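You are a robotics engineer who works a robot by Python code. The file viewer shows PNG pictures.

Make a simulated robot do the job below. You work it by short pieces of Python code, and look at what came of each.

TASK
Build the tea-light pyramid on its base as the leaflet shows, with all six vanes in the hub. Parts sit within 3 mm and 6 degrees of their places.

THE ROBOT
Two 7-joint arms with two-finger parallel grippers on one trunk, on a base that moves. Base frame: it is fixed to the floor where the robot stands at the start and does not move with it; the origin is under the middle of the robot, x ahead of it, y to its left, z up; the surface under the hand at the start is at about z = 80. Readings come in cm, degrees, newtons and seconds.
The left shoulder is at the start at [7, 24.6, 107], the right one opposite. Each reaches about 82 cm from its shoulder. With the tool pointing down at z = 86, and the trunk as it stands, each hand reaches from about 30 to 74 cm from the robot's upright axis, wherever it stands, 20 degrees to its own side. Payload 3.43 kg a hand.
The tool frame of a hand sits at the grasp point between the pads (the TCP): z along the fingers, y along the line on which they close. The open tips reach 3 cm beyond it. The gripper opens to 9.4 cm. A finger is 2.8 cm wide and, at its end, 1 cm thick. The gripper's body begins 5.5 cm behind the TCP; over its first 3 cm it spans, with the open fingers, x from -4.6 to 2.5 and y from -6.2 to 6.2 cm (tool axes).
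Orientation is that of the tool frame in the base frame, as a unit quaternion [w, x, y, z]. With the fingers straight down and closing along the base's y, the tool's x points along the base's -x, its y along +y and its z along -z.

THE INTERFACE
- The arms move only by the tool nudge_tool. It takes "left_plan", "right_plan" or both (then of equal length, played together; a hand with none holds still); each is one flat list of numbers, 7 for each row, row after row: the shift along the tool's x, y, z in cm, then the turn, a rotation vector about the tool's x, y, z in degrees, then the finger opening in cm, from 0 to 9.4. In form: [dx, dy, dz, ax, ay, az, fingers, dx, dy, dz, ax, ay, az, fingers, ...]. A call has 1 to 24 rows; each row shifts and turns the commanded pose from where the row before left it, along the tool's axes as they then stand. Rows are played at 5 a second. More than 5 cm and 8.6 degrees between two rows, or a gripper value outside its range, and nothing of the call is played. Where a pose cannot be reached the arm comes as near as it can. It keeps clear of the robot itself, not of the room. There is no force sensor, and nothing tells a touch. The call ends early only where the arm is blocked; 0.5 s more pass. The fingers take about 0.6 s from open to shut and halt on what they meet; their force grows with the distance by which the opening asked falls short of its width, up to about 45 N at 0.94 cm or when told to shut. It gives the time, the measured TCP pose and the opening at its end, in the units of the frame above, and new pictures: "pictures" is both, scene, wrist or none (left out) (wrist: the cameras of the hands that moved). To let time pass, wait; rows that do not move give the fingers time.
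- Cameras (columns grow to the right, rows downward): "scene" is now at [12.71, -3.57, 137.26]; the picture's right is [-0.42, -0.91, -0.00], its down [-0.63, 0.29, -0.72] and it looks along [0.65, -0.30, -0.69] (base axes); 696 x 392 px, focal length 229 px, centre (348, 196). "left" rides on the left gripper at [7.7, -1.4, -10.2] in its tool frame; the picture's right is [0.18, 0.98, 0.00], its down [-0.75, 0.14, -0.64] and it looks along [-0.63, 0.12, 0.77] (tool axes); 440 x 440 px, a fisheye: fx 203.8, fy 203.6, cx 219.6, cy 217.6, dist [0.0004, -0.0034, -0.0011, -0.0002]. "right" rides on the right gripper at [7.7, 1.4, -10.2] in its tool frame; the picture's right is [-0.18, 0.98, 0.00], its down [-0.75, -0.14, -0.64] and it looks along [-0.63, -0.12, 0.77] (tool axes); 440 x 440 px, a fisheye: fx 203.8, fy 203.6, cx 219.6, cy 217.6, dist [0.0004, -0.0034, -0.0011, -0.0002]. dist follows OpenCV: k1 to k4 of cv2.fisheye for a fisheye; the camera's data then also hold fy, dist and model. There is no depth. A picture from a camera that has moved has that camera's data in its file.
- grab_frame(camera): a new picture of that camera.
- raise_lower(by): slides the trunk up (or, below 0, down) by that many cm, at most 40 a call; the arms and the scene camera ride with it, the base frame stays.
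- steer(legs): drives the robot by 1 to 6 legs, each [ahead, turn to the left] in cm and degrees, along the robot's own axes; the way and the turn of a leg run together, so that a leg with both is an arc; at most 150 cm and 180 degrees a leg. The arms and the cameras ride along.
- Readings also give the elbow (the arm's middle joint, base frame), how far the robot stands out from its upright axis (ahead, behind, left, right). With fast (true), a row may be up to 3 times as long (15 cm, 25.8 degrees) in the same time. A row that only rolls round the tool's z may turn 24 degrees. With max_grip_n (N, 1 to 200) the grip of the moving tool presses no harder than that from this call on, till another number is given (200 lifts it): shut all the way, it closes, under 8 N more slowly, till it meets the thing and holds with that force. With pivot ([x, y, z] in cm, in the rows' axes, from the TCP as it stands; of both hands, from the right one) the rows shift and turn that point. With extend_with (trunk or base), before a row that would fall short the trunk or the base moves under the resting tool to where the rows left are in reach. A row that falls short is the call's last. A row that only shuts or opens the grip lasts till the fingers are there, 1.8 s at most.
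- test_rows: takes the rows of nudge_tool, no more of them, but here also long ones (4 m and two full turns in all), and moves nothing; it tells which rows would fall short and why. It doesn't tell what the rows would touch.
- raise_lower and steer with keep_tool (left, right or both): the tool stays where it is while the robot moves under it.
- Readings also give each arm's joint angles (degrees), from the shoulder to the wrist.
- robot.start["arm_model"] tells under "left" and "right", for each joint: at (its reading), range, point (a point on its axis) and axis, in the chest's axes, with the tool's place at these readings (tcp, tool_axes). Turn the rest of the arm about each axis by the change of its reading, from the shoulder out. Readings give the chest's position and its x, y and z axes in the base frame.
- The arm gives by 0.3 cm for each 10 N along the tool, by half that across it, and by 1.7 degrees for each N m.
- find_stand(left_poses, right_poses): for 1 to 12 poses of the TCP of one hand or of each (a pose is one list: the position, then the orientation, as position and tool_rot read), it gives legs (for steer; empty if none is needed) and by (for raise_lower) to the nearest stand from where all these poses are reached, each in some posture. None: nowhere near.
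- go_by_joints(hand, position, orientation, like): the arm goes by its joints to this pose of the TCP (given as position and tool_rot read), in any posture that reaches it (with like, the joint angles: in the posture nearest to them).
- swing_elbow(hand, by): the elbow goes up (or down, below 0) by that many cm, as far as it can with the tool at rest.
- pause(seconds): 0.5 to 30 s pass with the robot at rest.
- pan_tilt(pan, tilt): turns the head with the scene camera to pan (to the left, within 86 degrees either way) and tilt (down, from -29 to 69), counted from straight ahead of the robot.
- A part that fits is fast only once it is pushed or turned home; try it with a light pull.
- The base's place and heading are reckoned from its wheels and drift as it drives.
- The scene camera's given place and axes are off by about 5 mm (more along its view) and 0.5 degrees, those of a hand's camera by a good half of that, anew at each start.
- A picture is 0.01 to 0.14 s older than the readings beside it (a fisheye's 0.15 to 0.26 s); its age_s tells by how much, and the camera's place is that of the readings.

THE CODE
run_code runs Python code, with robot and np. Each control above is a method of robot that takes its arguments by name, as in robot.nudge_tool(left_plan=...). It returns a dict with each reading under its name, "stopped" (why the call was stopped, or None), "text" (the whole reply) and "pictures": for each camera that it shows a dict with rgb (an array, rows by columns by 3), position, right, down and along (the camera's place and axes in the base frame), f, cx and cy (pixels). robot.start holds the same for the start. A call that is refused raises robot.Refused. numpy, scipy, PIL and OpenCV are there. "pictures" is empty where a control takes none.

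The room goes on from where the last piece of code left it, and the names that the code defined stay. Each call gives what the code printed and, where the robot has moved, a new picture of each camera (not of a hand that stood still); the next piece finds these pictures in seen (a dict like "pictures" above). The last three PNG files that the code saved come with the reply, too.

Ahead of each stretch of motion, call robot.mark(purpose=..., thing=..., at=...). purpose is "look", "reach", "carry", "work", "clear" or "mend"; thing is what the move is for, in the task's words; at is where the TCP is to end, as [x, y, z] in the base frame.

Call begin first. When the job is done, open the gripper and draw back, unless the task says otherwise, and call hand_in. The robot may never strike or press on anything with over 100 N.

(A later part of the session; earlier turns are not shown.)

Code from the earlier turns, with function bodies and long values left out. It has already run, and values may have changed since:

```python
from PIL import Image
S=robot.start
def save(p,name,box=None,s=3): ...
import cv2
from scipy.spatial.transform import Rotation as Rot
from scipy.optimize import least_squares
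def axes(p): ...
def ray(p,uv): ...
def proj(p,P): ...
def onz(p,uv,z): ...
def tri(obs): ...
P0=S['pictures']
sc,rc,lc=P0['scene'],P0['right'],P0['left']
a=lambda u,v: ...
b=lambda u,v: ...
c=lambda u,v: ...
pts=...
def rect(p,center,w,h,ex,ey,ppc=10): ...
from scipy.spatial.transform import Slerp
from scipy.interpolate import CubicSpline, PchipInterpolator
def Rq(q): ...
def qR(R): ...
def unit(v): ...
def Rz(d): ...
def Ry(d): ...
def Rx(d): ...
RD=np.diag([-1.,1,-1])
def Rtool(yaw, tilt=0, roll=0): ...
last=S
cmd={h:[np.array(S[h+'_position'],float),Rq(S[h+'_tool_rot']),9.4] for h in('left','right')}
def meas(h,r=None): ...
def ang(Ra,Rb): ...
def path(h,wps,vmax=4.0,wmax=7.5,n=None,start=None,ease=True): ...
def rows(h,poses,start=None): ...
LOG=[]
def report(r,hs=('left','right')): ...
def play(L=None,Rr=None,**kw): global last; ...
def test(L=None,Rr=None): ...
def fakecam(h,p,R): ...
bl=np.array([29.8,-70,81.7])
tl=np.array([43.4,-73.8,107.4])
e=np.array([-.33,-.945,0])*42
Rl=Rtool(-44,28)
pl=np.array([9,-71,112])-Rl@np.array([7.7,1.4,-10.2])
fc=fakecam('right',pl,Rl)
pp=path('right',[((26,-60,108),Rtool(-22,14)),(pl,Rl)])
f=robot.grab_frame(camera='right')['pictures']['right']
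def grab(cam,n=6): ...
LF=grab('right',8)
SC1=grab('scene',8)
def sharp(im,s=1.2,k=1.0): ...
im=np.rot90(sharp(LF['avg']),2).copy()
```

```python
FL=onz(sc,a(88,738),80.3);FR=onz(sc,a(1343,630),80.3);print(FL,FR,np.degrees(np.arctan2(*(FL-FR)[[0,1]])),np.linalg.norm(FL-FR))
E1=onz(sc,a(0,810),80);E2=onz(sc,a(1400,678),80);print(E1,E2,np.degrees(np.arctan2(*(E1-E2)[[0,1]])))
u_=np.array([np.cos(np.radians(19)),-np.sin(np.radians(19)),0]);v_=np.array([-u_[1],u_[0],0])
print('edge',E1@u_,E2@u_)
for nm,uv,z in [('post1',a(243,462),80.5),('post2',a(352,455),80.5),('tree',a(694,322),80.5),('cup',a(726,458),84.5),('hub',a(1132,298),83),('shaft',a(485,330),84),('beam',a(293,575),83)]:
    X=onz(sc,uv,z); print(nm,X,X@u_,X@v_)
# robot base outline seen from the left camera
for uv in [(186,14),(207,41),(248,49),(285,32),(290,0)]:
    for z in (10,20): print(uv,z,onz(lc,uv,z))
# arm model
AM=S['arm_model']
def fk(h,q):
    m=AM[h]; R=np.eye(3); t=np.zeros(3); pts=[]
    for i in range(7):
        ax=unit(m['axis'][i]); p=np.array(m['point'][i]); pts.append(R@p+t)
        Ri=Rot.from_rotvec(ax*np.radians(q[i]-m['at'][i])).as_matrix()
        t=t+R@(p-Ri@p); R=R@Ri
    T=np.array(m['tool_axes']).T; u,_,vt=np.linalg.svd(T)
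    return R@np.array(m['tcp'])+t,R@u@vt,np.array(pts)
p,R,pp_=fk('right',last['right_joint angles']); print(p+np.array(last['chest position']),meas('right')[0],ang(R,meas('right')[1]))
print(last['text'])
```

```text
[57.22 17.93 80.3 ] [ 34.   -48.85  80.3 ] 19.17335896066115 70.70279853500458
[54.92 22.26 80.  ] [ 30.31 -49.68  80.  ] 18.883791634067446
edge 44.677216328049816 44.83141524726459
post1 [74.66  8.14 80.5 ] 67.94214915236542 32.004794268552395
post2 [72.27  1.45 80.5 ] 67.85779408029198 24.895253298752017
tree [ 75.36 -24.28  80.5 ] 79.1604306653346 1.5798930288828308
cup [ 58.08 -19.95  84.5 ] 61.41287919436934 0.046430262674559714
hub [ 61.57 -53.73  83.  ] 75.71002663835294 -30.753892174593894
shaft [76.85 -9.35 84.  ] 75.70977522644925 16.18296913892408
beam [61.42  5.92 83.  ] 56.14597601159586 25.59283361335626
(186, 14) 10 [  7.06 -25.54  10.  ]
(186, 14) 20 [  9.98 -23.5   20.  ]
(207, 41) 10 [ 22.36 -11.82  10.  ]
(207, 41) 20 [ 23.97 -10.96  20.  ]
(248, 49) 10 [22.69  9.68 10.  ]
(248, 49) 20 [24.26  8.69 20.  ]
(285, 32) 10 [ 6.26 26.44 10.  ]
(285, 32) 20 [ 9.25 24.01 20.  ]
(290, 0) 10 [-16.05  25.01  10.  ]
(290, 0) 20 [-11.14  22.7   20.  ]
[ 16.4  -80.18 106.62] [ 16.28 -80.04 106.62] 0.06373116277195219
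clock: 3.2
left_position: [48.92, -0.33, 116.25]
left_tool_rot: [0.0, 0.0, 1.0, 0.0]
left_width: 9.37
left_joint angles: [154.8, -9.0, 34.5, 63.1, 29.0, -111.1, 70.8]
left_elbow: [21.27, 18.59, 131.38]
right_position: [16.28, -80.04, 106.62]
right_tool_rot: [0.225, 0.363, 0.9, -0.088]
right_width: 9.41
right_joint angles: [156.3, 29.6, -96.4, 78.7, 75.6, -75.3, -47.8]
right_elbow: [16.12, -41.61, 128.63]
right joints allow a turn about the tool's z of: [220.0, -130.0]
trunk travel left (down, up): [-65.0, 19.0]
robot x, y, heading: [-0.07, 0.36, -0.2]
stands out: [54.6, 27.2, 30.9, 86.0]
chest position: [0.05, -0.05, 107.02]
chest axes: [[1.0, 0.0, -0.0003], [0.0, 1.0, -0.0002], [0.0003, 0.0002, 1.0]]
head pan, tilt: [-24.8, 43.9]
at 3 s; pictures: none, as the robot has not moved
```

```python
robot.mark(purpose='reach',thing='stand square at the bench, parts in reach',at=[55.5,-17.5,116.3])
r=robot.steer(legs=[[10.5,-18.8]]); last=r; print(r['text'])
r=robot.pan_tilt(pan=0,tilt=52); last=r; print(r['text'])
```

```text
clock: 5.3
left_position: [56.5, -17.19, 116.21]
left_tool_rot: [0.0, 0.159, 0.987, 0.0]
left_width: 9.37
left_joint angles: [154.8, -9.0, 34.5, 63.1, 29.0, -111.1, 70.9]
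left_elbow: [36.49, 9.08, 131.68]
right_position: [0.4, -82.83, 106.68]
right_tool_rot: [0.209, 0.502, 0.83, -0.124]
right_width: 9.41
right_joint angles: [156.4, 29.6, -96.4, 78.7, 75.5, -75.2, -47.8]
right_elbow: [12.32, -46.1, 128.8]
trunk travel left (down, up): [-65.0, 19.0]
robot x, y, heading: [9.9, -1.65, -18.4]
stands out: [54.5, 27.2, 30.9, 86.1]
chest position: [10.24, -1.62, 106.9]
chest axes: [[0.9492, -0.3146, 0.0003], [0.3146, 0.9492, -0.0001], [-0.0003, 0.0002, 1.0]]
head pan, tilt: [-24.8, 43.9]
clock: 6.6
left_position: [56.53, -17.35, 116.08]
left_tool_rot: [0.0, 0.159, 0.987, 0.0]
left_width: 9.37
left_joint angles: [154.8, -9.0, 34.5, 63.1, 29.0, -111.1, 70.9]
left_elbow: [36.49, 9.08, 131.68]
right_position: [0.4, -82.88, 106.63]
right_tool_rot: [0.209, 0.502, 0.83, -0.124]
right_width: 9.41
right_joint angles: [156.4, 29.6, -96.4, 78.7, 75.5, -75.2, -47.8]
right_elbow: [12.32, -46.1, 128.8]
trunk travel left (down, up): [-65.0, 19.0]
robot x, y, heading: [9.9, -1.65, -18.4]
stands out: [54.5, 27.2, 30.9, 86.1]
chest position: [10.27, -1.67, 106.9]
chest axes: [[0.9492, -0.3148, -0.0001], [0.3148, 0.9492, 0.0003], [0.0, -0.0003, 1.0]]
head pan, tilt: [0.1, 52.0]
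at 7 s; pictures: scene, right, left
```

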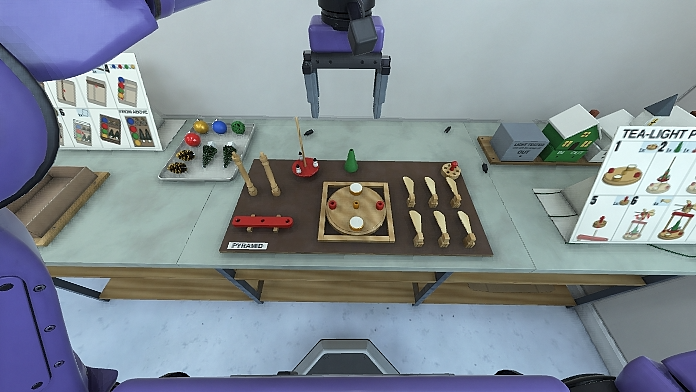

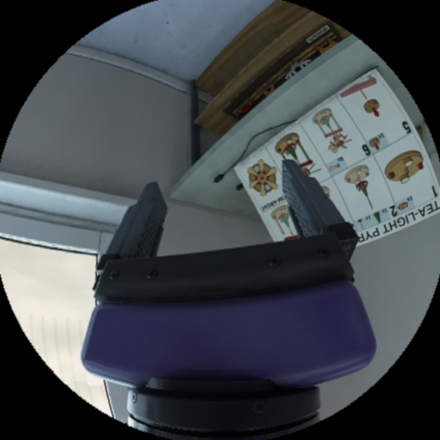

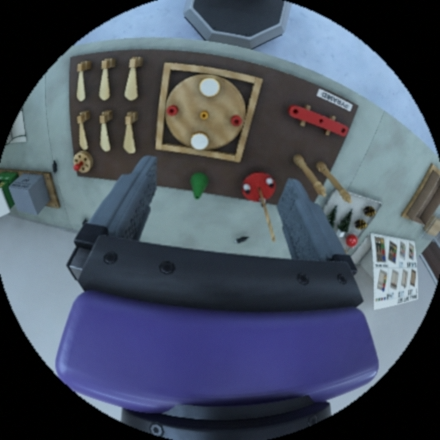

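```python
WR=Rz(-19); WO=np.array([9.9,-1.65,0])
def toW(p): return WR.T@(np.array(p,float)-WO)
def toB(p): return [float(x) for x in WR@np.array(p,float)+WO]
def meas(h,r=None):
    r=r or last; return toW(r[h+'_position']),WR.T@Rq(unit(r[h+'_tool_rot']))
def camW(d):
    d=dict(d); d['position']=toW(d['position'])
    for k in('right','down','along'): d[k]=WR.T@np.array(d[k])
    return d
PICS={}
def grab(cam,n=6,name=None):
    fs=[robot.grab_frame(camera=cam)['pictures'][cam] for _ in range(n)]
    d=camW(fs[-1]); d['avg']=np.mean([f['rgb'].astype(np.float32) for f in fs],0); d['rgb']=np.clip(d['avg']+.5,0,255).astype(np.uint8); d['cam']=cam
    d['hands']={h:meas(h) for h in('left','right')}; d['cmd']={h:list(cmd[h]) for h in cmd}; d['w']={h:last[h+'_width'] for h in cmd}
    if name: PICS[name]=d
    return d
def mark(purpose,thing,at): robot.mark(purpose=purpose,thing=thing,at=toB(at))
def report(r,hs=('left','right')):
    for h in hs:
        p,R=meas(h,r)
        print(h,'pos',p,'err',p-cmd[h][0],'rot err',np.degrees(Rot.from_matrix(R@cmd[h][1].T).as_rotvec()),'w',r[h+'_width'],'q',r[h+'_joint angles'],'elb',toW(r[h+'_elbow']))
    print('t',r['clock'],'stopped',r['stopped'],'chest',toW(r['chest position']))
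for h in cmd:
    p,R=meas(h); cmd[h]=[p,R,9.4]; print(h,p,R)
s1=grab('scene',8,'s1'); l1=grab('left',8,'l1'); r1=grab('right',4,'r1')
print(s1['position'],l1['position'])
from PIL import ImageDraw
def show(p,name,box=None,s=4,marks=None,lines=None,sh=0,grid=True,gam=1):
    im=p['avg'] if 'avg' in p else p['rgb']
    im=sharp(im,1.2,sh) if sh else np.clip(im,0,255).astype(np.uint8)
    if gam!=1: im=(255*(im/255.)**gam).astype(np.uint8)
    box=box or (0,0,im.shape[1],im.shape[0]); box=tuple(int(x) for x in box)
    I=Image.fromarray(im).crop(box); I=I.resize((int(I.width*s),int(I.height*s)),Image.BICUBIC); D=ImageDraw.Draw(I)
    T=lambda uv:((uv[0]+.5-box[0])*s,(uv[1]+.5-box[1])*s)
    if grid:
        st=10 if s>=6 else 20
        for u in range(-(-box[0]//st)*st,box[2],st): x=T((u,0))[0]; D.line([x,0,x,8],fill=(255,255,0)); D.text((x+2,8),str(u),fill=(255,255,0))
        for v in range(-(-box[1]//st)*st,box[3],st): y=T((0,v))[1]; D.line([0,y,8,y],fill=(255,255,0)); D.text((10,y-5),str(v),fill=(255,255,0))
    for m in (marks if marks is not None else []):
        x,y=T(m); D.line([x-5,y,x+5,y],fill=(0,255,255)); D.line([x,y-5,x,y+5],fill=(0,255,255))
    for l in (lines or []):
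        D.line([T(x) for x in l],fill=(0,255,255),width=1)
    if name: I.save(name)
    return I
show(s1,'a.png',(215,110,365,260),8); show(s1,'b.png',(345,135,500,260),8); show(l1,'c.png',(60,45,360,245),5,sh=.7)
```

```text
left [ 49.2    0.34 116.08] [[-1.   -0.01  0.  ]
 [-0.01  1.    0.  ]
 [ 0.    0.   -1.  ]]
right [ 17.46 -79.9  106.63] [[-0.64  0.69  0.35]
 [ 0.61  0.73 -0.32]
 [-0.47  0.   -0.88]]
[ 13.03   0.21 136.09] [ 41.54  -1.18 126.35]
at 7 s; pictures: a.png, b.png, c.png
```

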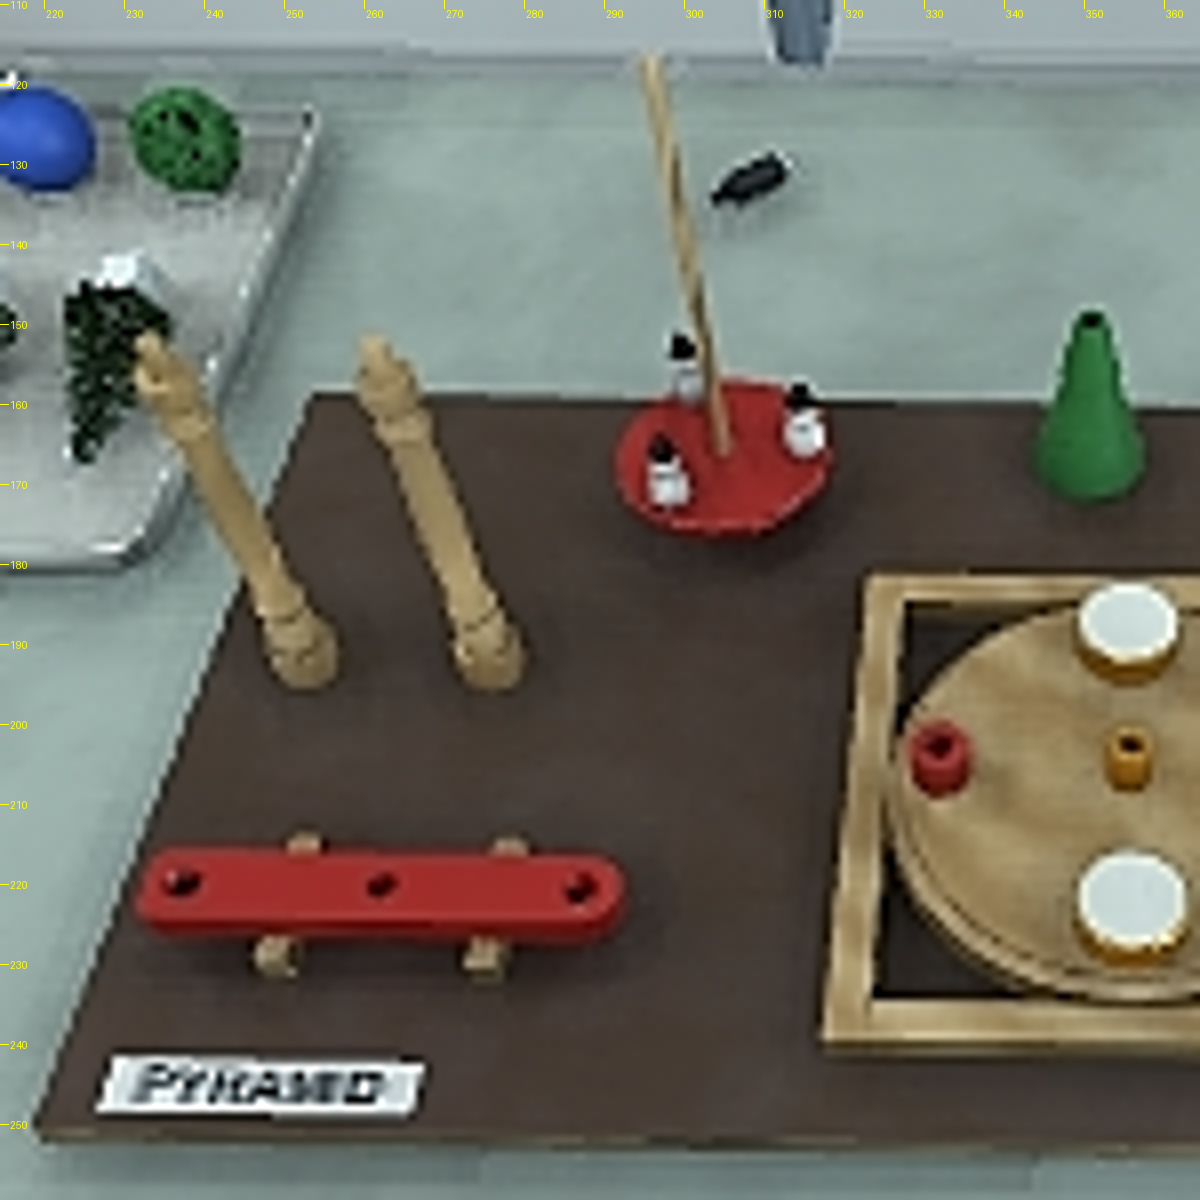

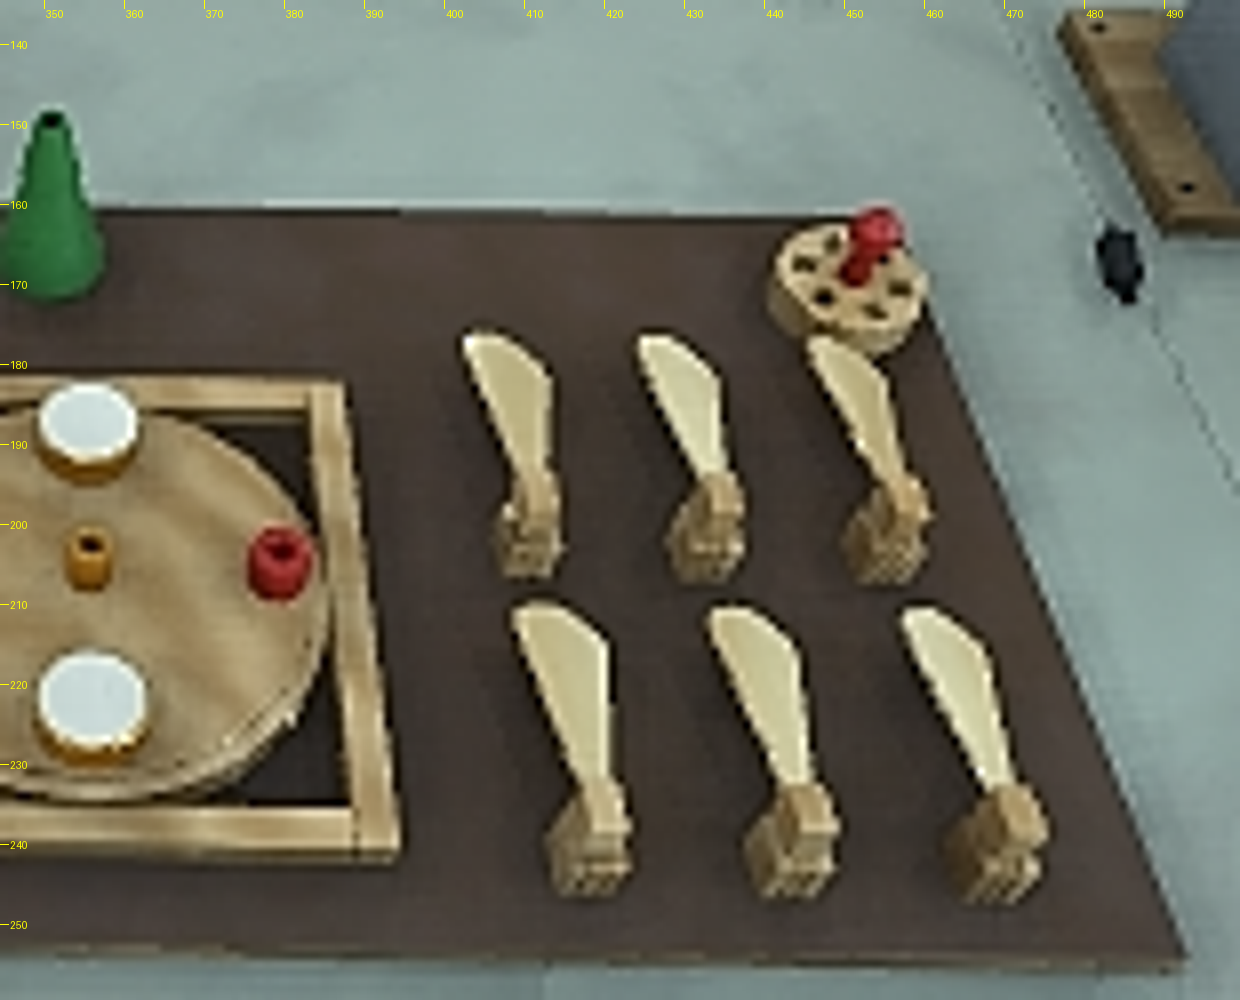

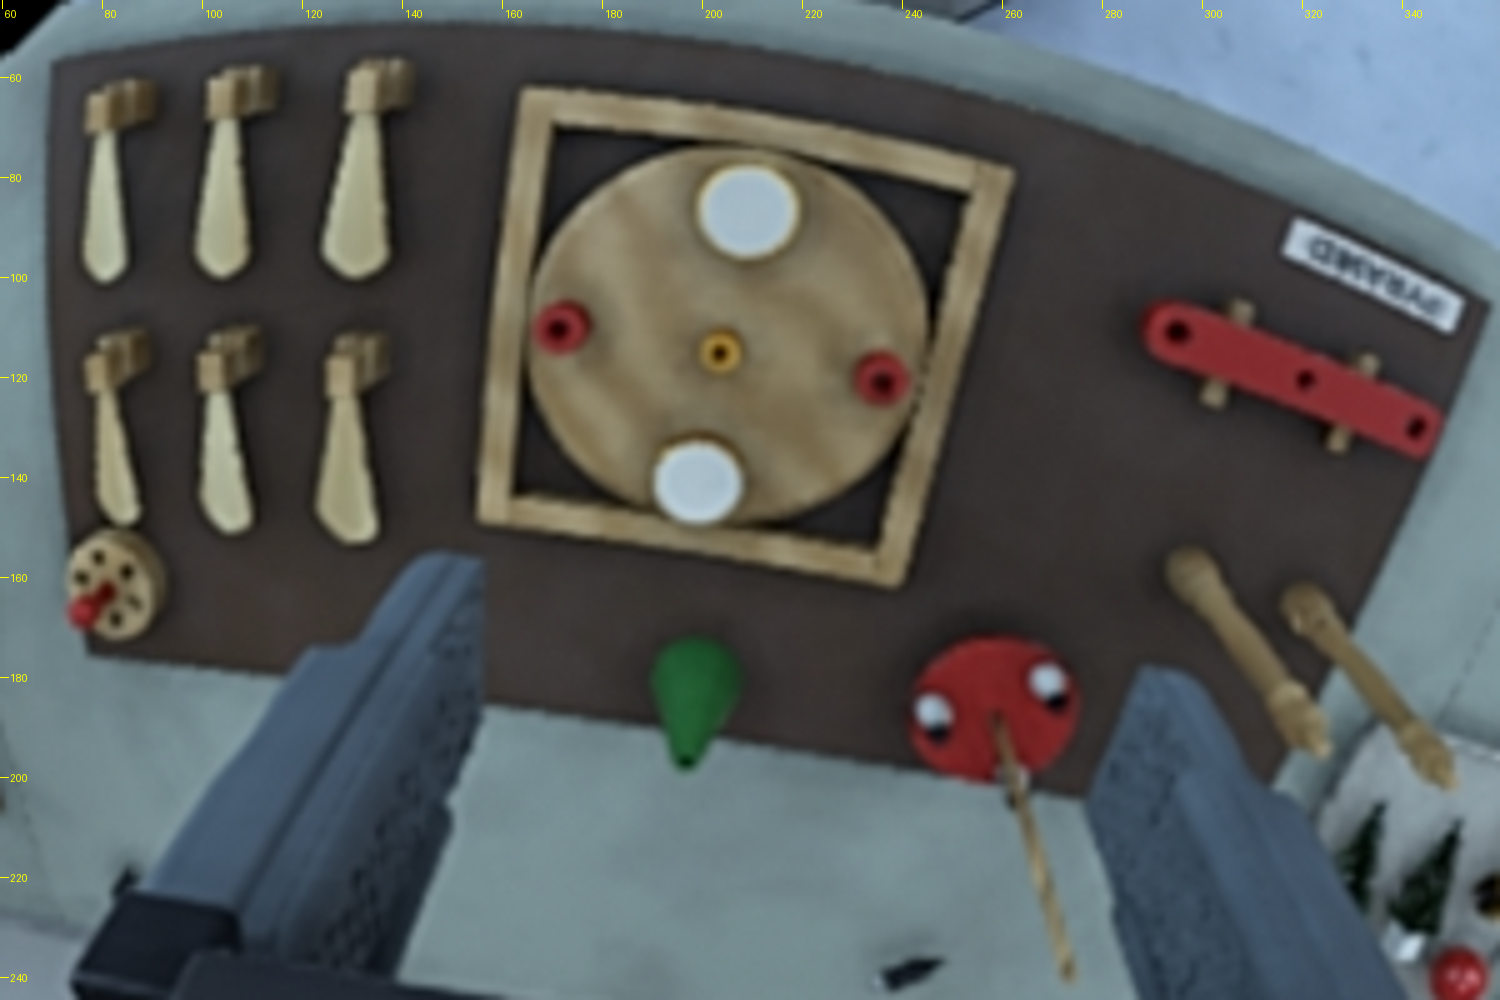

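```python
for nm,k in(('s0','scene'),('l0','left'),('r0','right')):
    d=camW(P0[k]); d['cam']=k; d['pre']=True; PICS[nm]=d
OBS={}
def add(pic,box,s,dct,sig=.5):
    for k,(X,Y) in dct.items(): OBS.setdefault(k,{})[pic]=(np.array([X/s+box[0]-.5,Y/s+box[1]-.5]),sig)
add('s1',(215,110),8,dict(matBL=(313,395),matFL=(35,1130),shafttop=(651,63),shaftpl=(724,452),post1top=(148,343),post2top=(374,343),beamL=(182,883),beamC=(381,886),beamR=(582,889),sockL=(939,745),cup=(1131,744),candF=(1132,899),candB=(1128,621),treetop=(1091,320),frBL=(869,576),frFL=(824,1040)))
add('s1',(345,135),8,dict(sockR=(282,551),frBR=(345,383),frFR=(399,848),matFR=(1187,958),hubtop=(879,228)))
add('l1',(60,45),5,dict(matFR=(52,63),matBR=(87,654),matFL=(1492,305),frFR=(522,88),frFL=(1016,171),frBL=(902,588),frBR=(478,521),sockR=(558,329),sockL=(883,383),cup=(720,352),candF=(748,212),candB=(698,483),treetop=(686,762),shafttop=(1068,973),shaftpl=(998,718),beamR=(1178,331),beamC=(1305,379),beamL=(1416,427),post2top=(1322,750),post1top=(1447,781),hubtop=(83,612)))
nmz={id(sc):'s0',id(lc):'l0',id(rc):'r0'}
for k,o in pts.items():
    for p,uv in o: OBS.setdefault(k,{})[nmz[id(p)]]=(np.array(uv),.7)
add('s0',(190,120),5,dict(treetop=(688,238),shaftpl=(485,328),frBL=(572,388),frFL=(559,637),frFR=(914,608),frBR=(863,371)),.7)
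add('l0',(0,40),4,dict(frFR=(415,165),frFL=(730,290),frBR=(338,458),shaftpl=(651,680)),.7)
add('r0',(0,70),3.5,dict(frFR=(1056,235),frFL=(1305,324),frBR=(953,519)),.7)
CAL={k:np.zeros(6) for k in('scene','left','right')}; DRV=np.zeros(3); PN={}
def rv(v): return Rot.from_rotvec(np.radians(v)).as_matrix()
def corr(p,cal=None,drv=None,pn=None):
    cal=CAL[p['cam']] if cal is None else cal
    A=axes(p); o=np.array(p['position'],float)
    o=o+A@cal[:3]; A=A@rv(cal[3:])
    if pn is not None: o=o+pn[:3]; A=rv(pn[3:])@A
    if p.get('pre'):
        drv=DRV if drv is None else drv
        o=Rz(drv[2])@o+np.array([drv[0],drv[1],0]); A=Rz(drv[2])@A
    d=dict(p); d.update(position=o,right=A[:,0],down=A[:,1],along=A[:,2]); return d
def C(name): return corr(PICS[name],pn=PN.get(name))
X={}
def BA(extra=None,verbose=True,sp=.05,sr=.08):
    global DRV
    keys=[k for k in OBS if len(OBS[k])>=2]; pn=sorted({p for k in keys for p in OBS[k]})
    for k in keys:
        if k not in X: X[k]=tri([(C(p),uv) for p,(uv,s) in OBS[k].items()])[0]
    cams=('scene','left','right'); n0=21+6*len(pn)
    x0=np.r_[np.concatenate([CAL[c] for c in cams]),DRV,np.concatenate([PN.get(p,np.zeros(6)) for p in pn]),np.concatenate([X[k] for k in keys])]
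    per={p:([i for i,k in enumerate(keys) if p in OBS[k]],np.array([OBS[k][p][0] for k in keys if p in OBS[k]]),np.array([OBS[k][p][1] for k in keys if p in OBS[k]])) for p in pn}
    def f(x,det=False):
        XX=x[n0:].reshape(-1,3); res=[x[:6]/np.array([.5,.5,.8,.5,.5,.5]),x[6:12]/.3,x[12:18]/.3,x[18:21]/np.array([.5,.5,.7]),(x[21:n0].reshape(-1,6)/np.array([sp]*3+[sr]*3)).ravel()]; D={}
        for j,p in enumerate(pn):
            ci=cams.index(PICS[p]['cam']); cp=corr(PICS[p],x[6*ci:6*ci+6],x[18:21],x[21+6*j:27+6*j])
            ii,uv,sg=per[p]; e=proj(cp,XX[ii])-uv; D[p]=(ii,e); res.append((e/sg[:,None]).ravel())
        if extra: res.append(np.array(extra(dict(zip(keys,XX)))))
        return D if det else np.concatenate(res)
    s=least_squares(f,x0,loss='soft_l1',f_scale=1.5); x=s.x
    for i,c in enumerate(cams): CAL[c]=x[6*i:6*i+6]
    DRV=x[18:21]
    for j,p in enumerate(pn): PN[p]=x[21+6*j:27+6*j]
    sd=np.sqrt(np.diag(np.linalg.inv(s.jac.T@s.jac)))
    for i,k in enumerate(keys):
        X[k]=x[n0+3*i:n0+3*i+3]
        if verbose is True or (verbose and k in verbose): print(f'{k:10s}',X[k],'sd',sd[n0+3*i:n0+3*i+3],len(OBS[k]))
    for i,c in enumerate(cams): print(c,CAL[c],sd[6*i:6*i+6])
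    print('drv',DRV)
    for p,(ii,e) in f(x,True).items():
        print(p,'rms %.2f'%np.sqrt((e**2).mean()),PN[p],[(keys[i],ee.round(1)) for i,ee in zip(ii,e) if np.abs(ee).max()>1.3])
def extra(X):
    r=[(X[k][2]-X['matFL'][2])/.03 for k in('matFR','matBL','matBR')]
    r+=[(X[k][2]-X['frFL'][2])/.03 for k in('frFR','frBL','frBR')]
    r+=[(X['sockL'][2]-X['sockR'][2])/.03,(X['candF'][2]-X['candB'][2])/.03,(X['beamL'][2]-X['beamC'][2])/.03,(X['beamR'][2]-X['beamC'][2])/.03,(X['post1top'][2]-X['post2top'][2])/.05]
    r+=list(((X['sockL']+X['sockR'])/2-X['cup'])[:2]/.02)+list(((X['candF']+X['candB'])/2-X['cup'])[:2]/.02)
    return r
BA(extra)
```

```text
matBL      [70.97 32.02 81.35] sd [0.63 0.59 0.56] 4
matFL      [37.47 32.05 81.35] sd [0.32 0.53 0.56] 5
shafttop   [ 65.07  13.25 101.59] sd [0.5  0.39 0.42] 4
shaftpl    [65.13 13.35 84.3 ] sd [0.59 0.41 0.69] 4
post1top   [56.26 28.18 97.33] sd [0.42 0.5  0.43] 5
post2top   [56.27 21.31 97.34] sd [0.41 0.43 0.43] 5
beamL      [44.96 28.63 84.04] sd [0.35 0.49 0.53] 4
beamC      [44.94 22.1  84.04] sd [0.34 0.43 0.53] 5
beamR      [44.89 15.56 84.04] sd [0.33 0.37 0.53] 4
sockL      [50.24  4.01 84.95] sd [0.35 0.3  0.51] 5
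cup        [50.22 -2.56 85.32] sd [0.34 0.26 0.52] 4
candF      [44.38 -2.55 84.85] sd [0.31 0.26 0.5 ] 5
candB      [56.07 -2.57 84.85] sd [0.39 0.27 0.5 ] 4
treetop    [67.14 -1.08 89.44] sd [0.64 0.3  0.68] 3
frBL       [60.1   7.39 82.67] sd [0.45 0.34 0.52] 3
frFL       [40.35  7.4  82.67] sd [0.3  0.31 0.52] 5
sockR      [50.21 -9.13 84.96] sd [0.35 0.25 0.51] 4
frBR       [ 60.11 -12.49  82.67] sd [0.44 0.27 0.52] 5
frFR       [ 40.33 -12.45  82.67] sd [0.29 0.24 0.52] 5
matFR      [ 37.49 -37.17  81.35] sd [0.3  0.37 0.56] 4
hubtop     [ 65.39 -33.33  86.04] sd [0.53 0.38 0.56] 5
matBR      [ 70.94 -37.31  81.35] sd [0.59 0.44 0.56] 3
scene [ 0.46  0.08  0.29 -0.12  0.58 -0.21] [0.33 0.32 0.32 0.26 0.28 0.19]
left [-0.05  0.02  0.34 -0.13  0.09  0.13] [0.23 0.24 0.29 0.24 0.2  0.19]
right [-0.03  0.09 -0.41 -0.02  0.44 -0.03] [0.26 0.23 0.32 0.24 0.28 0.2 ]
drv [0.08 0.1  0.21]
l0 rms 0.35 [ 0.01  0.01  0.    0.02 -0.01  0.01] []
l1 rms 0.19 [-0.01 -0.   -0.01  0.    0.01 -0.01] []
r0 rms 0.39 [-0.   -0.    0.01  0.02  0.    0.02] []
s0 rms 0.25 [-0.01 -0.01 -0.   -0.01  0.02 -0.02] []
s1 rms 0.18 [ 0.01  0.   -0.    0.   -0.02  0.02] []
at 7 s; pictures: none, as the robot has not moved
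```

```python
RS=Rtool(-35,15)
sh=np.array([65.2,13.3,99.3])
preS=sh-RS[:,2]*8
pL=path('left',[((56,12,113),Rtool(-20,9),5.5),(preS,RS,4.5)])
pR=path('right',[((30,-55,104),Rtool(-5,22),8),((50,-27,97),Rtool(30,20),7)])
n=max(len(pL),len(pR)); print(len(pL),len(pR))
pL=path('left',[((56,12,113),Rtool(-20,9),5.5),(preS,RS,4.5)],n=n)
test(pL,pR)
def testlong(h,poses):
    r=robot.test_rows(**{h+'_plan':rows(h,[[np.array(p,float),R,5] for p,R in poses])}); print(r['text']); return r
r=testlong('left',[(preS,RS),(sh,RS),(sh+[0,0,8],RS),((50.3,-2.6,107),RS),((50.3,-2.6,101),RS)])
print(r.keys())
r=testlong('right',[((30,-55,104),Rtool(-5,22)),((50,-27,97),Rtool(30,20)),((66,-9,94),Rtool(80,48)),((67,-2.5,87.5),Rtool(80,48)),((67,-2.5,110),Rtool(80,48)),((50,-4,112),Rtool(80,48)),((50,-4,92),Rtool(80,48))])
```

```text
7 17
every row is in reach
every row is in reach
dict_keys(['stopped', 'text', 'every row is in reach', 'pictures'])
every row is in reach
at 7 s; pictures: scene
```

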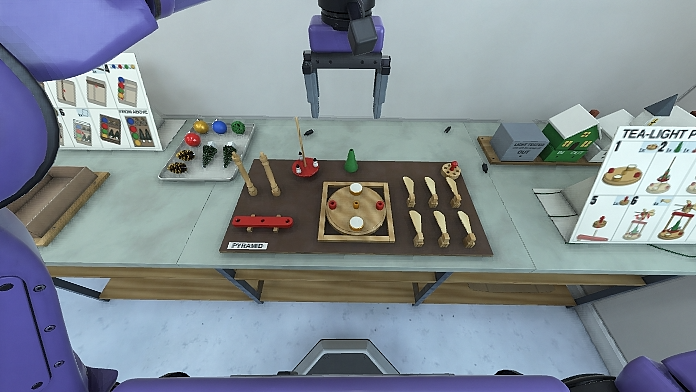

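```python
mark('reach','shaft with plate (left), tree (right)',sh)
r=play(pL,pR)
s2=grab('scene',6,'s2'); l2=grab('left',8,'l2'); r2=grab('right',8,'r2')
def showX(pic,name,box,s,**k):
    p=C(pic); return show(p,name,box,s,marks=[proj(p,x) for x in X.values()],**k)
showX('l2','a.png',(50,20,400,260),4.5,sh=.5); showX('r2','b.png',(70,20,420,260),4.5,sh=.5)
```

```text
left pos [ 63.65  14.59 107.12] err [0.14 0.1  0.09] rot err [0.07 0.26 0.03] w 4.49 q [137.9, 10.9, 32.9, 63.6, -2.1, -82.0, 10.3] elb [ 27.92  28.9  126.56]
right pos [ 50.09 -26.96  97.1 ] err [0.09 0.04 0.1 ] rot err [ 0.16  0.05 -0.01] w 7.0 q [162.0, -14.3, -18.2, 116.1, 61.7, -52.1, -60.2] elb [ 18.67 -18.35 132.92]
t 11.0 stopped None chest [  0.34   0.12 106.86]
at 11 s; pictures: scene, right, left, a.png, b.png
```

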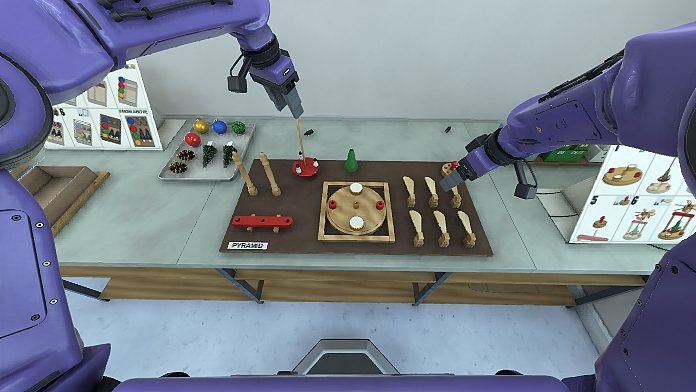

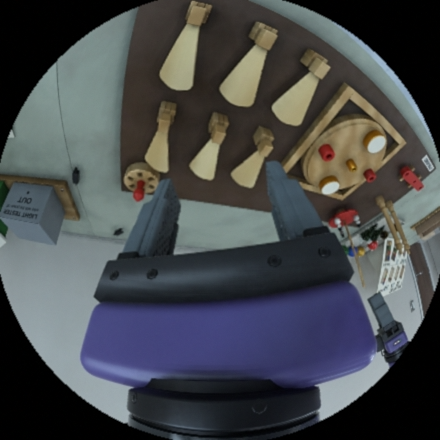

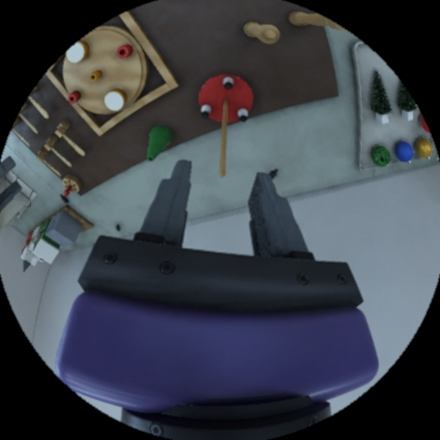

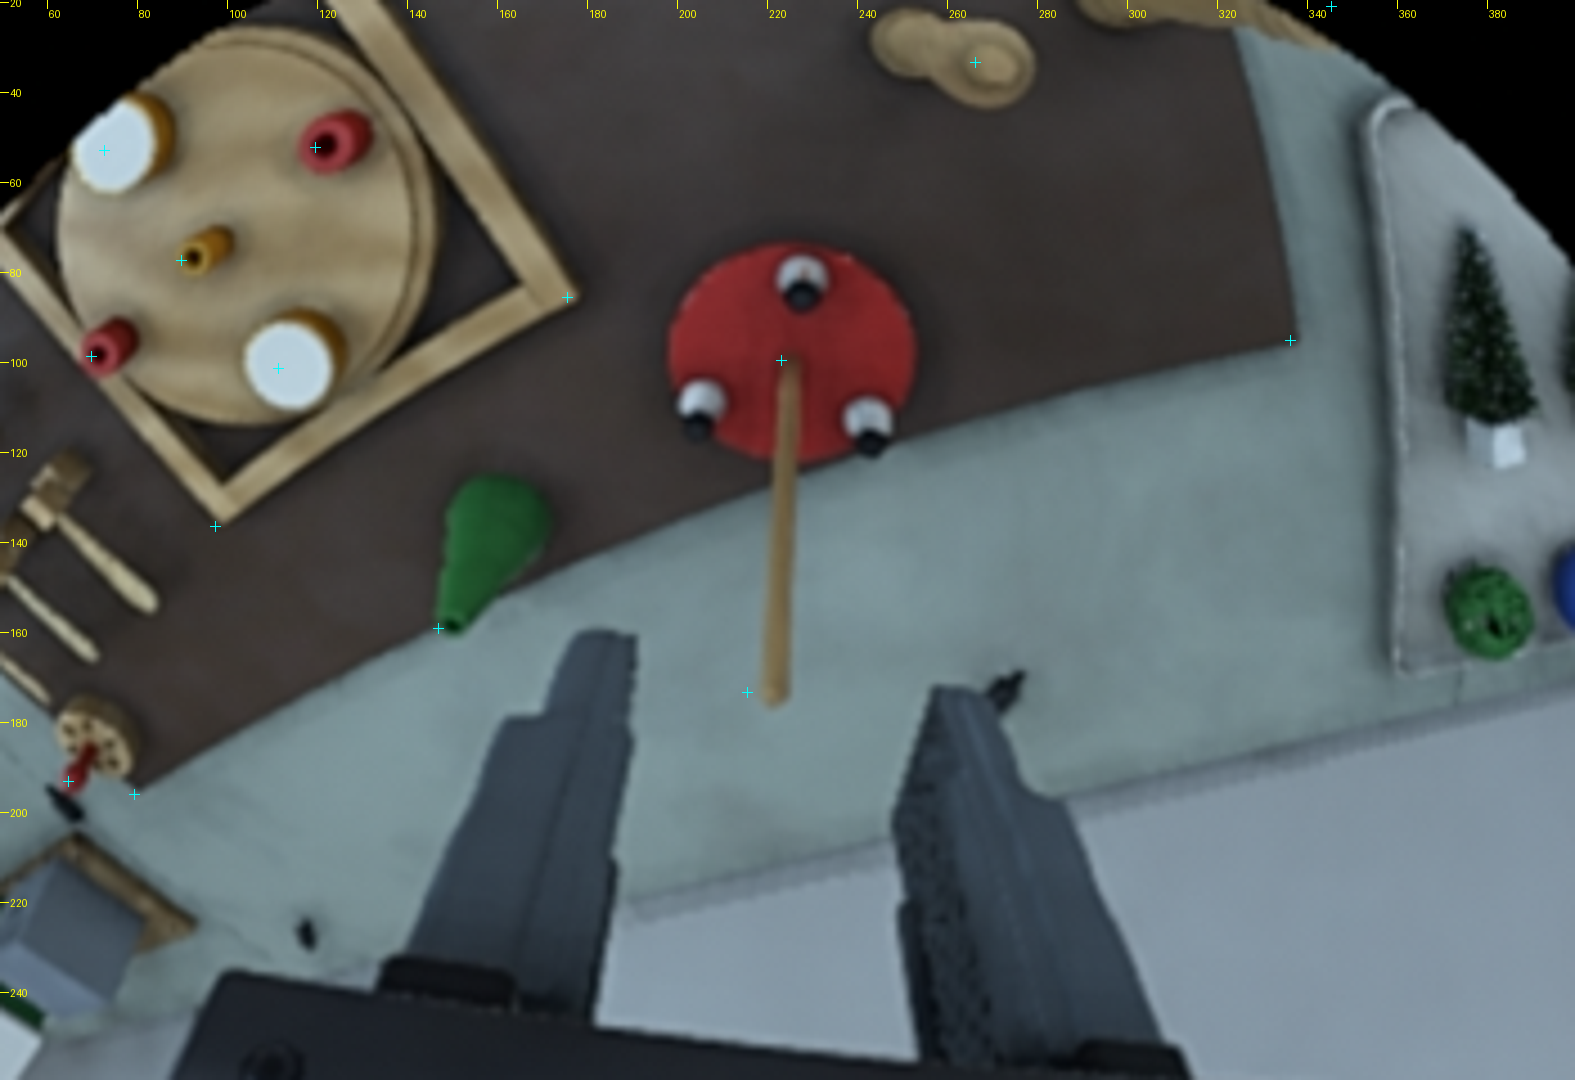

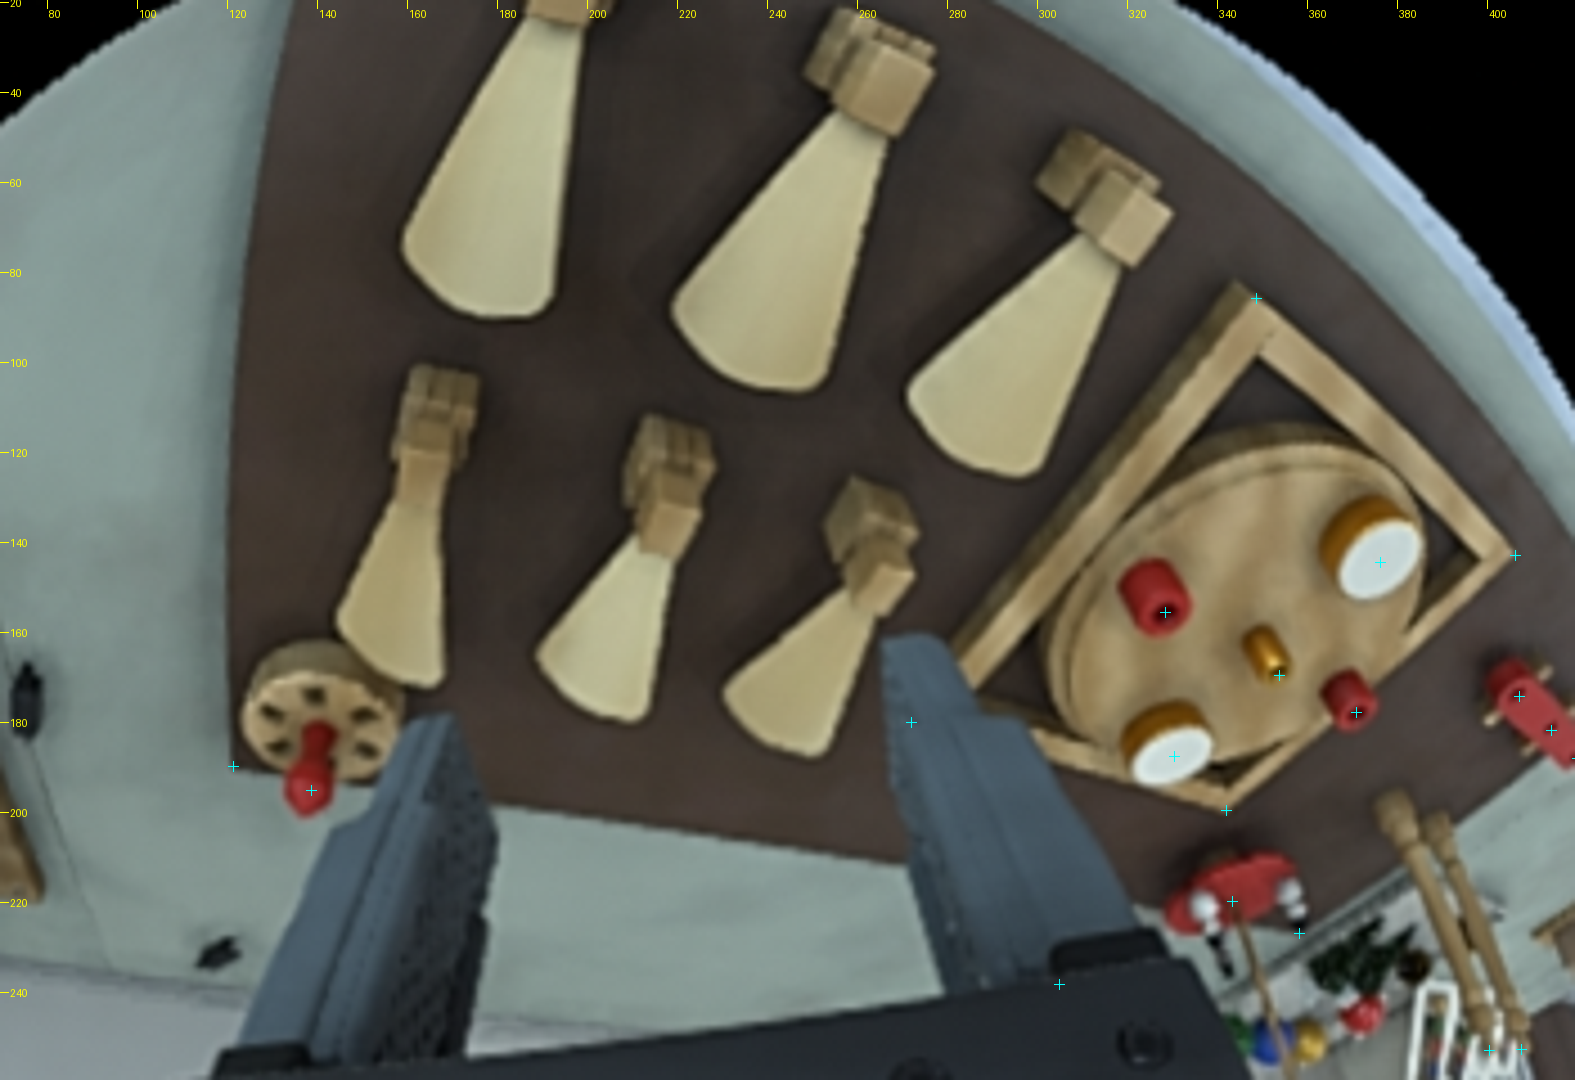

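```python
from scipy.ndimage import map_coordinates, gaussian_filter1d
add('l2',(50,20),4.5,dict(sockL=(324,144),sockR=(97,354),cup=(193,257),candB=(289,364),frBL=(579,295),frBR=(222,523),matBL=(1299,341),matBR=(138,791),treetop=(452,623),shafttop=(775,694),shaftpl=(791,356),post2top=(993,66),hubtop=(74,780)))
add('r2',(70,20),4.5,dict(sockR=(1164,613),sockL=(1355,713),cup=(1277,671),candF=(1379,559),candB=(1171,755),frFR=(1254,296),frFL=(1515,553),frBL=(1226,808),matBR=(232,767),hubtop=(309,790),beamR=(1518,694),beamC=(1551,728)))
BA(extra,verbose=False)
def img(p): return p['avg'] if 'avg' in p else p['rgb'].astype(np.float32)
CH=dict(lum=(1/3,1/3,1/3),R=(1,0,0),G=(0,1,0),B=(0,0,1),red=(1,-1,0),green=(-1,1,0),wood=(1,0,-1))
def edge_search(p,uv,nr,ch,pol,rng):
    I=img(p)@np.array(CH[ch] if isinstance(ch,str) else ch,np.float32); ts=np.arange(-rng-1,rng+1.01,.1)
    Q=uv[:,None,:]+ts[None,:,None]*nr[:,None,:]
    pr=map_coordinates(I,[Q[...,1],Q[...,0]],order=3,mode='nearest')
    g=gaussian_filter1d(pr,4,axis=1,order=1,mode='nearest')*10
    g=np.abs(g) if pol==0 else g*pol
    k=g[:,10:-10].argmax(1)+10; i=np.arange(len(uv)); ok=(k>10)&(k<len(ts)-11)
    y0,y1,y2=g[i,k-1],g[i,k],g[i,k+1]; t=ts[k]+.1*np.clip(.5*(y0-y2)/np.minimum(y0-2*y1+y2,-1e-6),-1,1)
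    return uv+t[:,None]*nr,y1*ok
def circ(c,r,a0=0,a1=360,n=48,R=np.eye(3)):
    t=np.radians(np.linspace(a0,a1,n,endpoint=(a1-a0)<360)); d=np.c_[np.cos(t),np.sin(t),0*t]@R.T; tg=np.c_[-np.sin(t),np.cos(t),0*t]@R.T
    return np.array(c)+r*d,tg,d
def sil(p,A,B,ra,rb=None,side=1,n=20):
    A=np.array(A,float);B=np.array(B,float); rb=ra if rb is None else rb
    ax=unit(B-A); L=np.linalg.norm(B-A); v=np.array(p['position'])-A; h=v@ax; w=v-h*ax; D=np.linalg.norm(w); w=w/D; s=np.cross(ax,w)*side
    cs=np.clip((ra+(rb-ra)/L*h)/D,-.99,.99); d=cs*w+np.sqrt(1-cs*cs)*s
    t=np.linspace(0,1,n)[:,None]; P=A+t*(B-A)+(ra+t*(rb-ra))*d
    return P,np.tile(unit(P[-1]-P[0]),(n,1)),np.tile(d,(n,1))
def seg(A,B,out,n=10):
    A=np.array(A,float);B=np.array(B,float); t=np.linspace(0,1,n)[:,None]
    return A+t*(B-A),np.tile(unit(B-A),(n,1)),np.tile(np.array(out,float),(n,1))
def fit(model,x0,prior=None,rngs=(3,2,1.5),minstr=4,quiet=False):
    """model(x)-> list of (cam,(P,tangent,outward),channel,polarity(outward gradient sign))"""
    x=np.array(x0,float); x00=x.copy()
    for rng in rngs:
        E=[]
        for p,(P,T,O),ch,pol in model(x):
            uv=proj(p,P); t2=proj(p,P+.01*T)-uv; t2/=np.linalg.norm(t2,axis=1)[:,None]; nr=np.c_[-t2[:,1],t2[:,0]]
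            nr*=np.sign(((proj(p,P+.01*O)-uv)*nr).sum(1))[:,None]
            e,st=edge_search(p,uv,nr,ch,pol,rng); w=np.clip(st/max(np.percentile(st,70),1e-3),0,1)*(st>minstr); E.append((e,nr,w))
        def f(x):
            r=[((proj(m[0],m[1][0])-e)*nr).sum(1)*w/.3 for m,(e,nr,w) in zip(model(x),E)]
            if prior is not None: r.append((x-x00)/np.array(prior))
            return np.concatenate(r)
        s=least_squares(f,x,loss='cauchy',f_scale=1.2); x=s.x
    sd=np.sqrt(np.diag(np.linalg.pinv(s.jac.T@s.jac)))
    res=[np.median(np.abs(((proj(m[0],m[1][0])-e)*nr).sum(1)[w>.2])) if (w>.2).any() else -1 for m,(e,nr,w) in zip(model(x),E)]
    if not quiet: print('fit',np.round(x,3).tolist(),'sd',np.round(sd,3).tolist(),'med res',np.round(res,2).tolist())
    return x
def overlay(model,x,cams,name,s=8,pad=12,sh=.4,gam=1):
    ims=[]
    for p in cams:
        L=[proj(p,m[1][0]) for m in model(x) if m[0] is p]; A=np.vstack(L); lo=A.min(0)-pad; hi=A.max(0)+pad
        ims.append(show(p,None,(*lo,*hi),min(s,1000/(hi-lo).max()),lines=L,sh=sh,gam=gam))
    join(ims,name)
def join(ims,name,W=1700):
    x=y=h=0; pos=[]
    for i in ims:
        if x and x+i.width>W: x=0;y+=h+4;h=0
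        pos.append((x,y)); x+=i.width+4; h=max(h,i.height)
    O=Image.new('RGB',(max(p[0]+i.width for p,i in zip(pos,ims)),y+h))
    for p,i in zip(pos,ims): O.paste(i,p)
    O.save(name)
FEAT=dict(candF=(1.8,'B',-1),candB=(1.8,'B',-1),sockL=(.5,'R',1),sockR=(.5,'R',1),cup=(.35,'R',1),beamL=(.5,'R',1),beamR=(.5,'R',1),beamC=(.4,'R',1))
def refine(pic,keys,sig=.3):
    p=C(pic)
    for k in keys:
        r0,ch,pol=FEAT[k]; c0=X[k] if pic not in OBS.get(k,{}) else onz(p,OBS[k][pic][0],X[k][2])
        x=fit(lambda x:[(p,circ([x[0],x[1],c0[2]],x[2]),ch,pol)],[c0[0],c0[1],r0],prior=[.5,.5,.2],rngs=(2,1.5,1.2),quiet=True)
        uv=proj(p,[x[0],x[1],c0[2]]); print(pic,k,'d',uv-proj(p,c0),'r %.2f'%x[2],end=' | '); OBS.setdefault(k,{})[pic]=(uv,sig)
    print()
for pic in('s0','s1','l0','l1','r0','l2','r2'):
    refine(pic,[k for k in FEAT if pic in OBS[k] and (k.startswith('cand') or pic in('l1','l2'))])
BA(extra)
```

```text
scene [ 0.45  0.02  0.22 -0.09  0.49 -0.18] [0.28 0.29 0.29 0.23 0.23 0.17]
left [-0.05  0.12  0.39 -0.34  0.15  0.16] [0.17 0.19 0.2  0.17 0.16 0.16]
right [-0.13  0.07 -0.22 -0.15  0.44  0.06] [0.17 0.21 0.18 0.2  0.2  0.15]
drv [0.03 0.07 0.25]
l0 rms 0.38 [ 0.01  0.01  0.    0.02 -0.01  0.02] []
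l1 rms 0.22 [-0.01  0.   -0.01  0.01  0.02 -0.01] []
l2 rms 0.14 [-0.   -0.01  0.   -0.02 -0.01 -0.01] []
r0 rms 0.42 [ 0.   -0.    0.02  0.02 -0.01  0.01] []
r2 rms 0.10 [ 0.    0.   -0.01 -0.    0.   -0.  ] []
s0 rms 0.26 [-0.01 -0.01 -0.   -0.01  0.03 -0.03] []
s1 rms 0.17 [ 0.01  0.    0.    0.   -0.03  0.03] []
s0 candF d [-0.09  0.64] r 1.79 | s0 candB d [0.13 0.06] r 1.81 | 
s1 candF d [0.05 0.07] r 1.78 | s1 candB d [0.07 0.03] r 1.81 | 
l0 candF d [0.01 0.39] r 1.81 | l0 candB d [0.04 0.29] r 1.83 | 
l1 candF d [ 0.01 -0.15] r 1.86 | l1 candB d [-0.08  0.05] r 1.83 | l1 sockL d [-0.03 -0.04] r 0.40 | l1 sockR d [0.09 0.1 ] r 0.38 | l1 cup d [-0.02  0.25] r 0.27 | l1 beamL d [0.04 0.23] r 0.49 | l1 beamR d [0.01 0.24] r 0.46 | l1 beamC d [0.11 0.17] r 0.39 | 
r0 candF d [-0.04  0.39] r 1.81 | 
l2 candB d [-0.21  0.52] r 1.84 | l2 sockL d [0.22 0.33] r 0.42 | l2 sockR d [0.36 0.13] r 0.35 | l2 cup d [0.11 0.13] r 0.31 | 
r2 candF d [0.53 0.36] r 1.85 | r2 candB d [0.4  0.59] r 1.87 | 
matBL      [71.43 32.39 81.08] sd [0.24 0.27 0.27] 5
matFL      [37.67 32.36 81.08] sd [0.22 0.28 0.26] 5
shafttop   [ 65.66  13.51 101.35] sd [0.15 0.17 0.21] 5
shaftpl    [65.41 13.53 84.15] sd [0.18 0.18 0.31] 5
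post1top   [56.57 28.45 97.2 ] sd [0.21 0.25 0.23] 5
post2top   [56.57 21.5  97.21] sd [0.15 0.19 0.23] 6
beamL      [45.28 28.97 83.7 ] sd [0.19 0.24 0.25] 4
beamC      [45.23 22.38 83.7 ] sd [0.17 0.21 0.25] 6
beamR      [45.21 15.79 83.7 ] sd [0.16 0.19 0.25] 5
sockL      [50.56  4.1  84.72] sd [0.13 0.14 0.23] 7
cup        [50.54 -2.5  84.93] sd [0.12 0.13 0.23] 6
candF      [44.62 -2.48 84.58] sd [0.13 0.13 0.22] 6
candB      [56.45 -2.51 84.58] sd [0.12 0.13 0.23] 6
treetop    [67.65 -0.99 89.03] sd [0.16 0.16 0.26] 4
frBL       [60.47  7.55 82.36] sd [0.14 0.16 0.24] 5
frFL       [40.59  7.53 82.36] sd [0.16 0.17 0.23] 6
sockR      [50.53 -9.11 84.73] sd [0.12 0.13 0.23] 6
frBR       [ 60.47 -12.5   82.36] sd [0.14 0.15 0.24] 6
frFR       [ 40.56 -12.46  82.36] sd [0.15 0.14 0.23] 6
matFR      [ 37.69 -37.3   81.08] sd [0.19 0.22 0.27] 4
hubtop     [ 65.84 -33.53  85.71] sd [0.18 0.19 0.25] 7
matBR      [ 71.34 -37.47  81.08] sd [0.21 0.23 0.26] 5
scene [ 0.46 -0.04  0.24 -0.13  0.51 -0.2 ] [0.27 0.28 0.29 0.22 0.22 0.17]
left [-0.07  0.1   0.4  -0.33  0.12  0.16] [0.16 0.18 0.2  0.17 0.16 0.16]
right [-0.18  0.03 -0.19 -0.13  0.44  0.06] [0.17 0.2  0.18 0.19 0.2  0.15]
drv [0.02 0.07 0.25]
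l0 rms 0.40 [ 0.01  0.01  0.    0.03 -0.01  0.01] []
l1 rms 0.20 [-0.01  0.   -0.01  0.01  0.02  0.  ] []
l2 rms 0.13 [-0.01 -0.01  0.   -0.02 -0.01 -0.02] []
r0 rms 0.44 [-0.   -0.    0.02  0.03 -0.02  0.02] []
r2 rms 0.12 [ 0.01  0.   -0.02 -0.01  0.01 -0.01] []
s0 rms 0.27 [-0.01 -0.01 -0.   -0.01  0.02 -0.03] []
s1 rms 0.17 [ 0.01  0.   -0.    0.01 -0.01  0.02] []
at 11 s; pictures: none, as the robot has not moved
```

```python
def toolcam(p):
    "camera in the tool frame of its hand"
    raw=p; hp,hR=raw['hands'][raw['cam']]; return hp,hR
for n in('l1','l2','r1','r2'):
    p=PICS[n]; hp,hR=p['hands'][p['cam']]; print(n,hR.T@(p['position']-hp),(hR.T@axes(p)).T.round(4).tolist(),p['w'])
ims=[]
for n in('l1','l2','r2','r1'):
    p=C(n); hp,hR=p['hands'][p['cam']]; w=p['w'][p['cam']]; p=corr(PICS[n])
    for sgn in(-1,1):
        mk=[proj(p,hp+hR@np.array([x,sgn*(w/2+y),3])) for x in(-1.4,1.4) for y in(0,1)]
        c_=np.mean(mk,0); ims.append(show(p,None,(c_[0]-25,c_[1]-30,c_[0]+25,c_[1]+40),8,marks=mk,sh=.5,gam=.7))
join(ims,'a.png')
```

```text
l1 [  7.68  -1.42 -10.27] [[0.1842, 0.9829, -0.0007], [-0.7538, 0.1408, -0.6419], [-0.6308, 0.1188, 0.7668]] {'left': 9.37, 'right': 9.41}
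l2 [  7.95  -1.49 -10.12] [[0.183, 0.9831, -0.0008], [-0.753, 0.1396, -0.6431], [-0.6321, 0.1183, 0.7658]] {'left': 4.49, 'right': 7.0}
r1 [  7.78   1.48 -10.13] [[-0.1831, 0.9831, 0.0012], [-0.754, -0.1397, -0.6419], [-0.6308, -0.1185, 0.7668]] {'left': 9.37, 'right': 9.41}
r2 [  7.73   1.55 -10.26] [[-0.1853, 0.9827, 0.0007], [-0.7534, -0.1416, -0.6422], [-0.631, -0.1196, 0.7666]] {'left': 4.49, 'right': 7.0}
at 11 s; pictures: a.png
```

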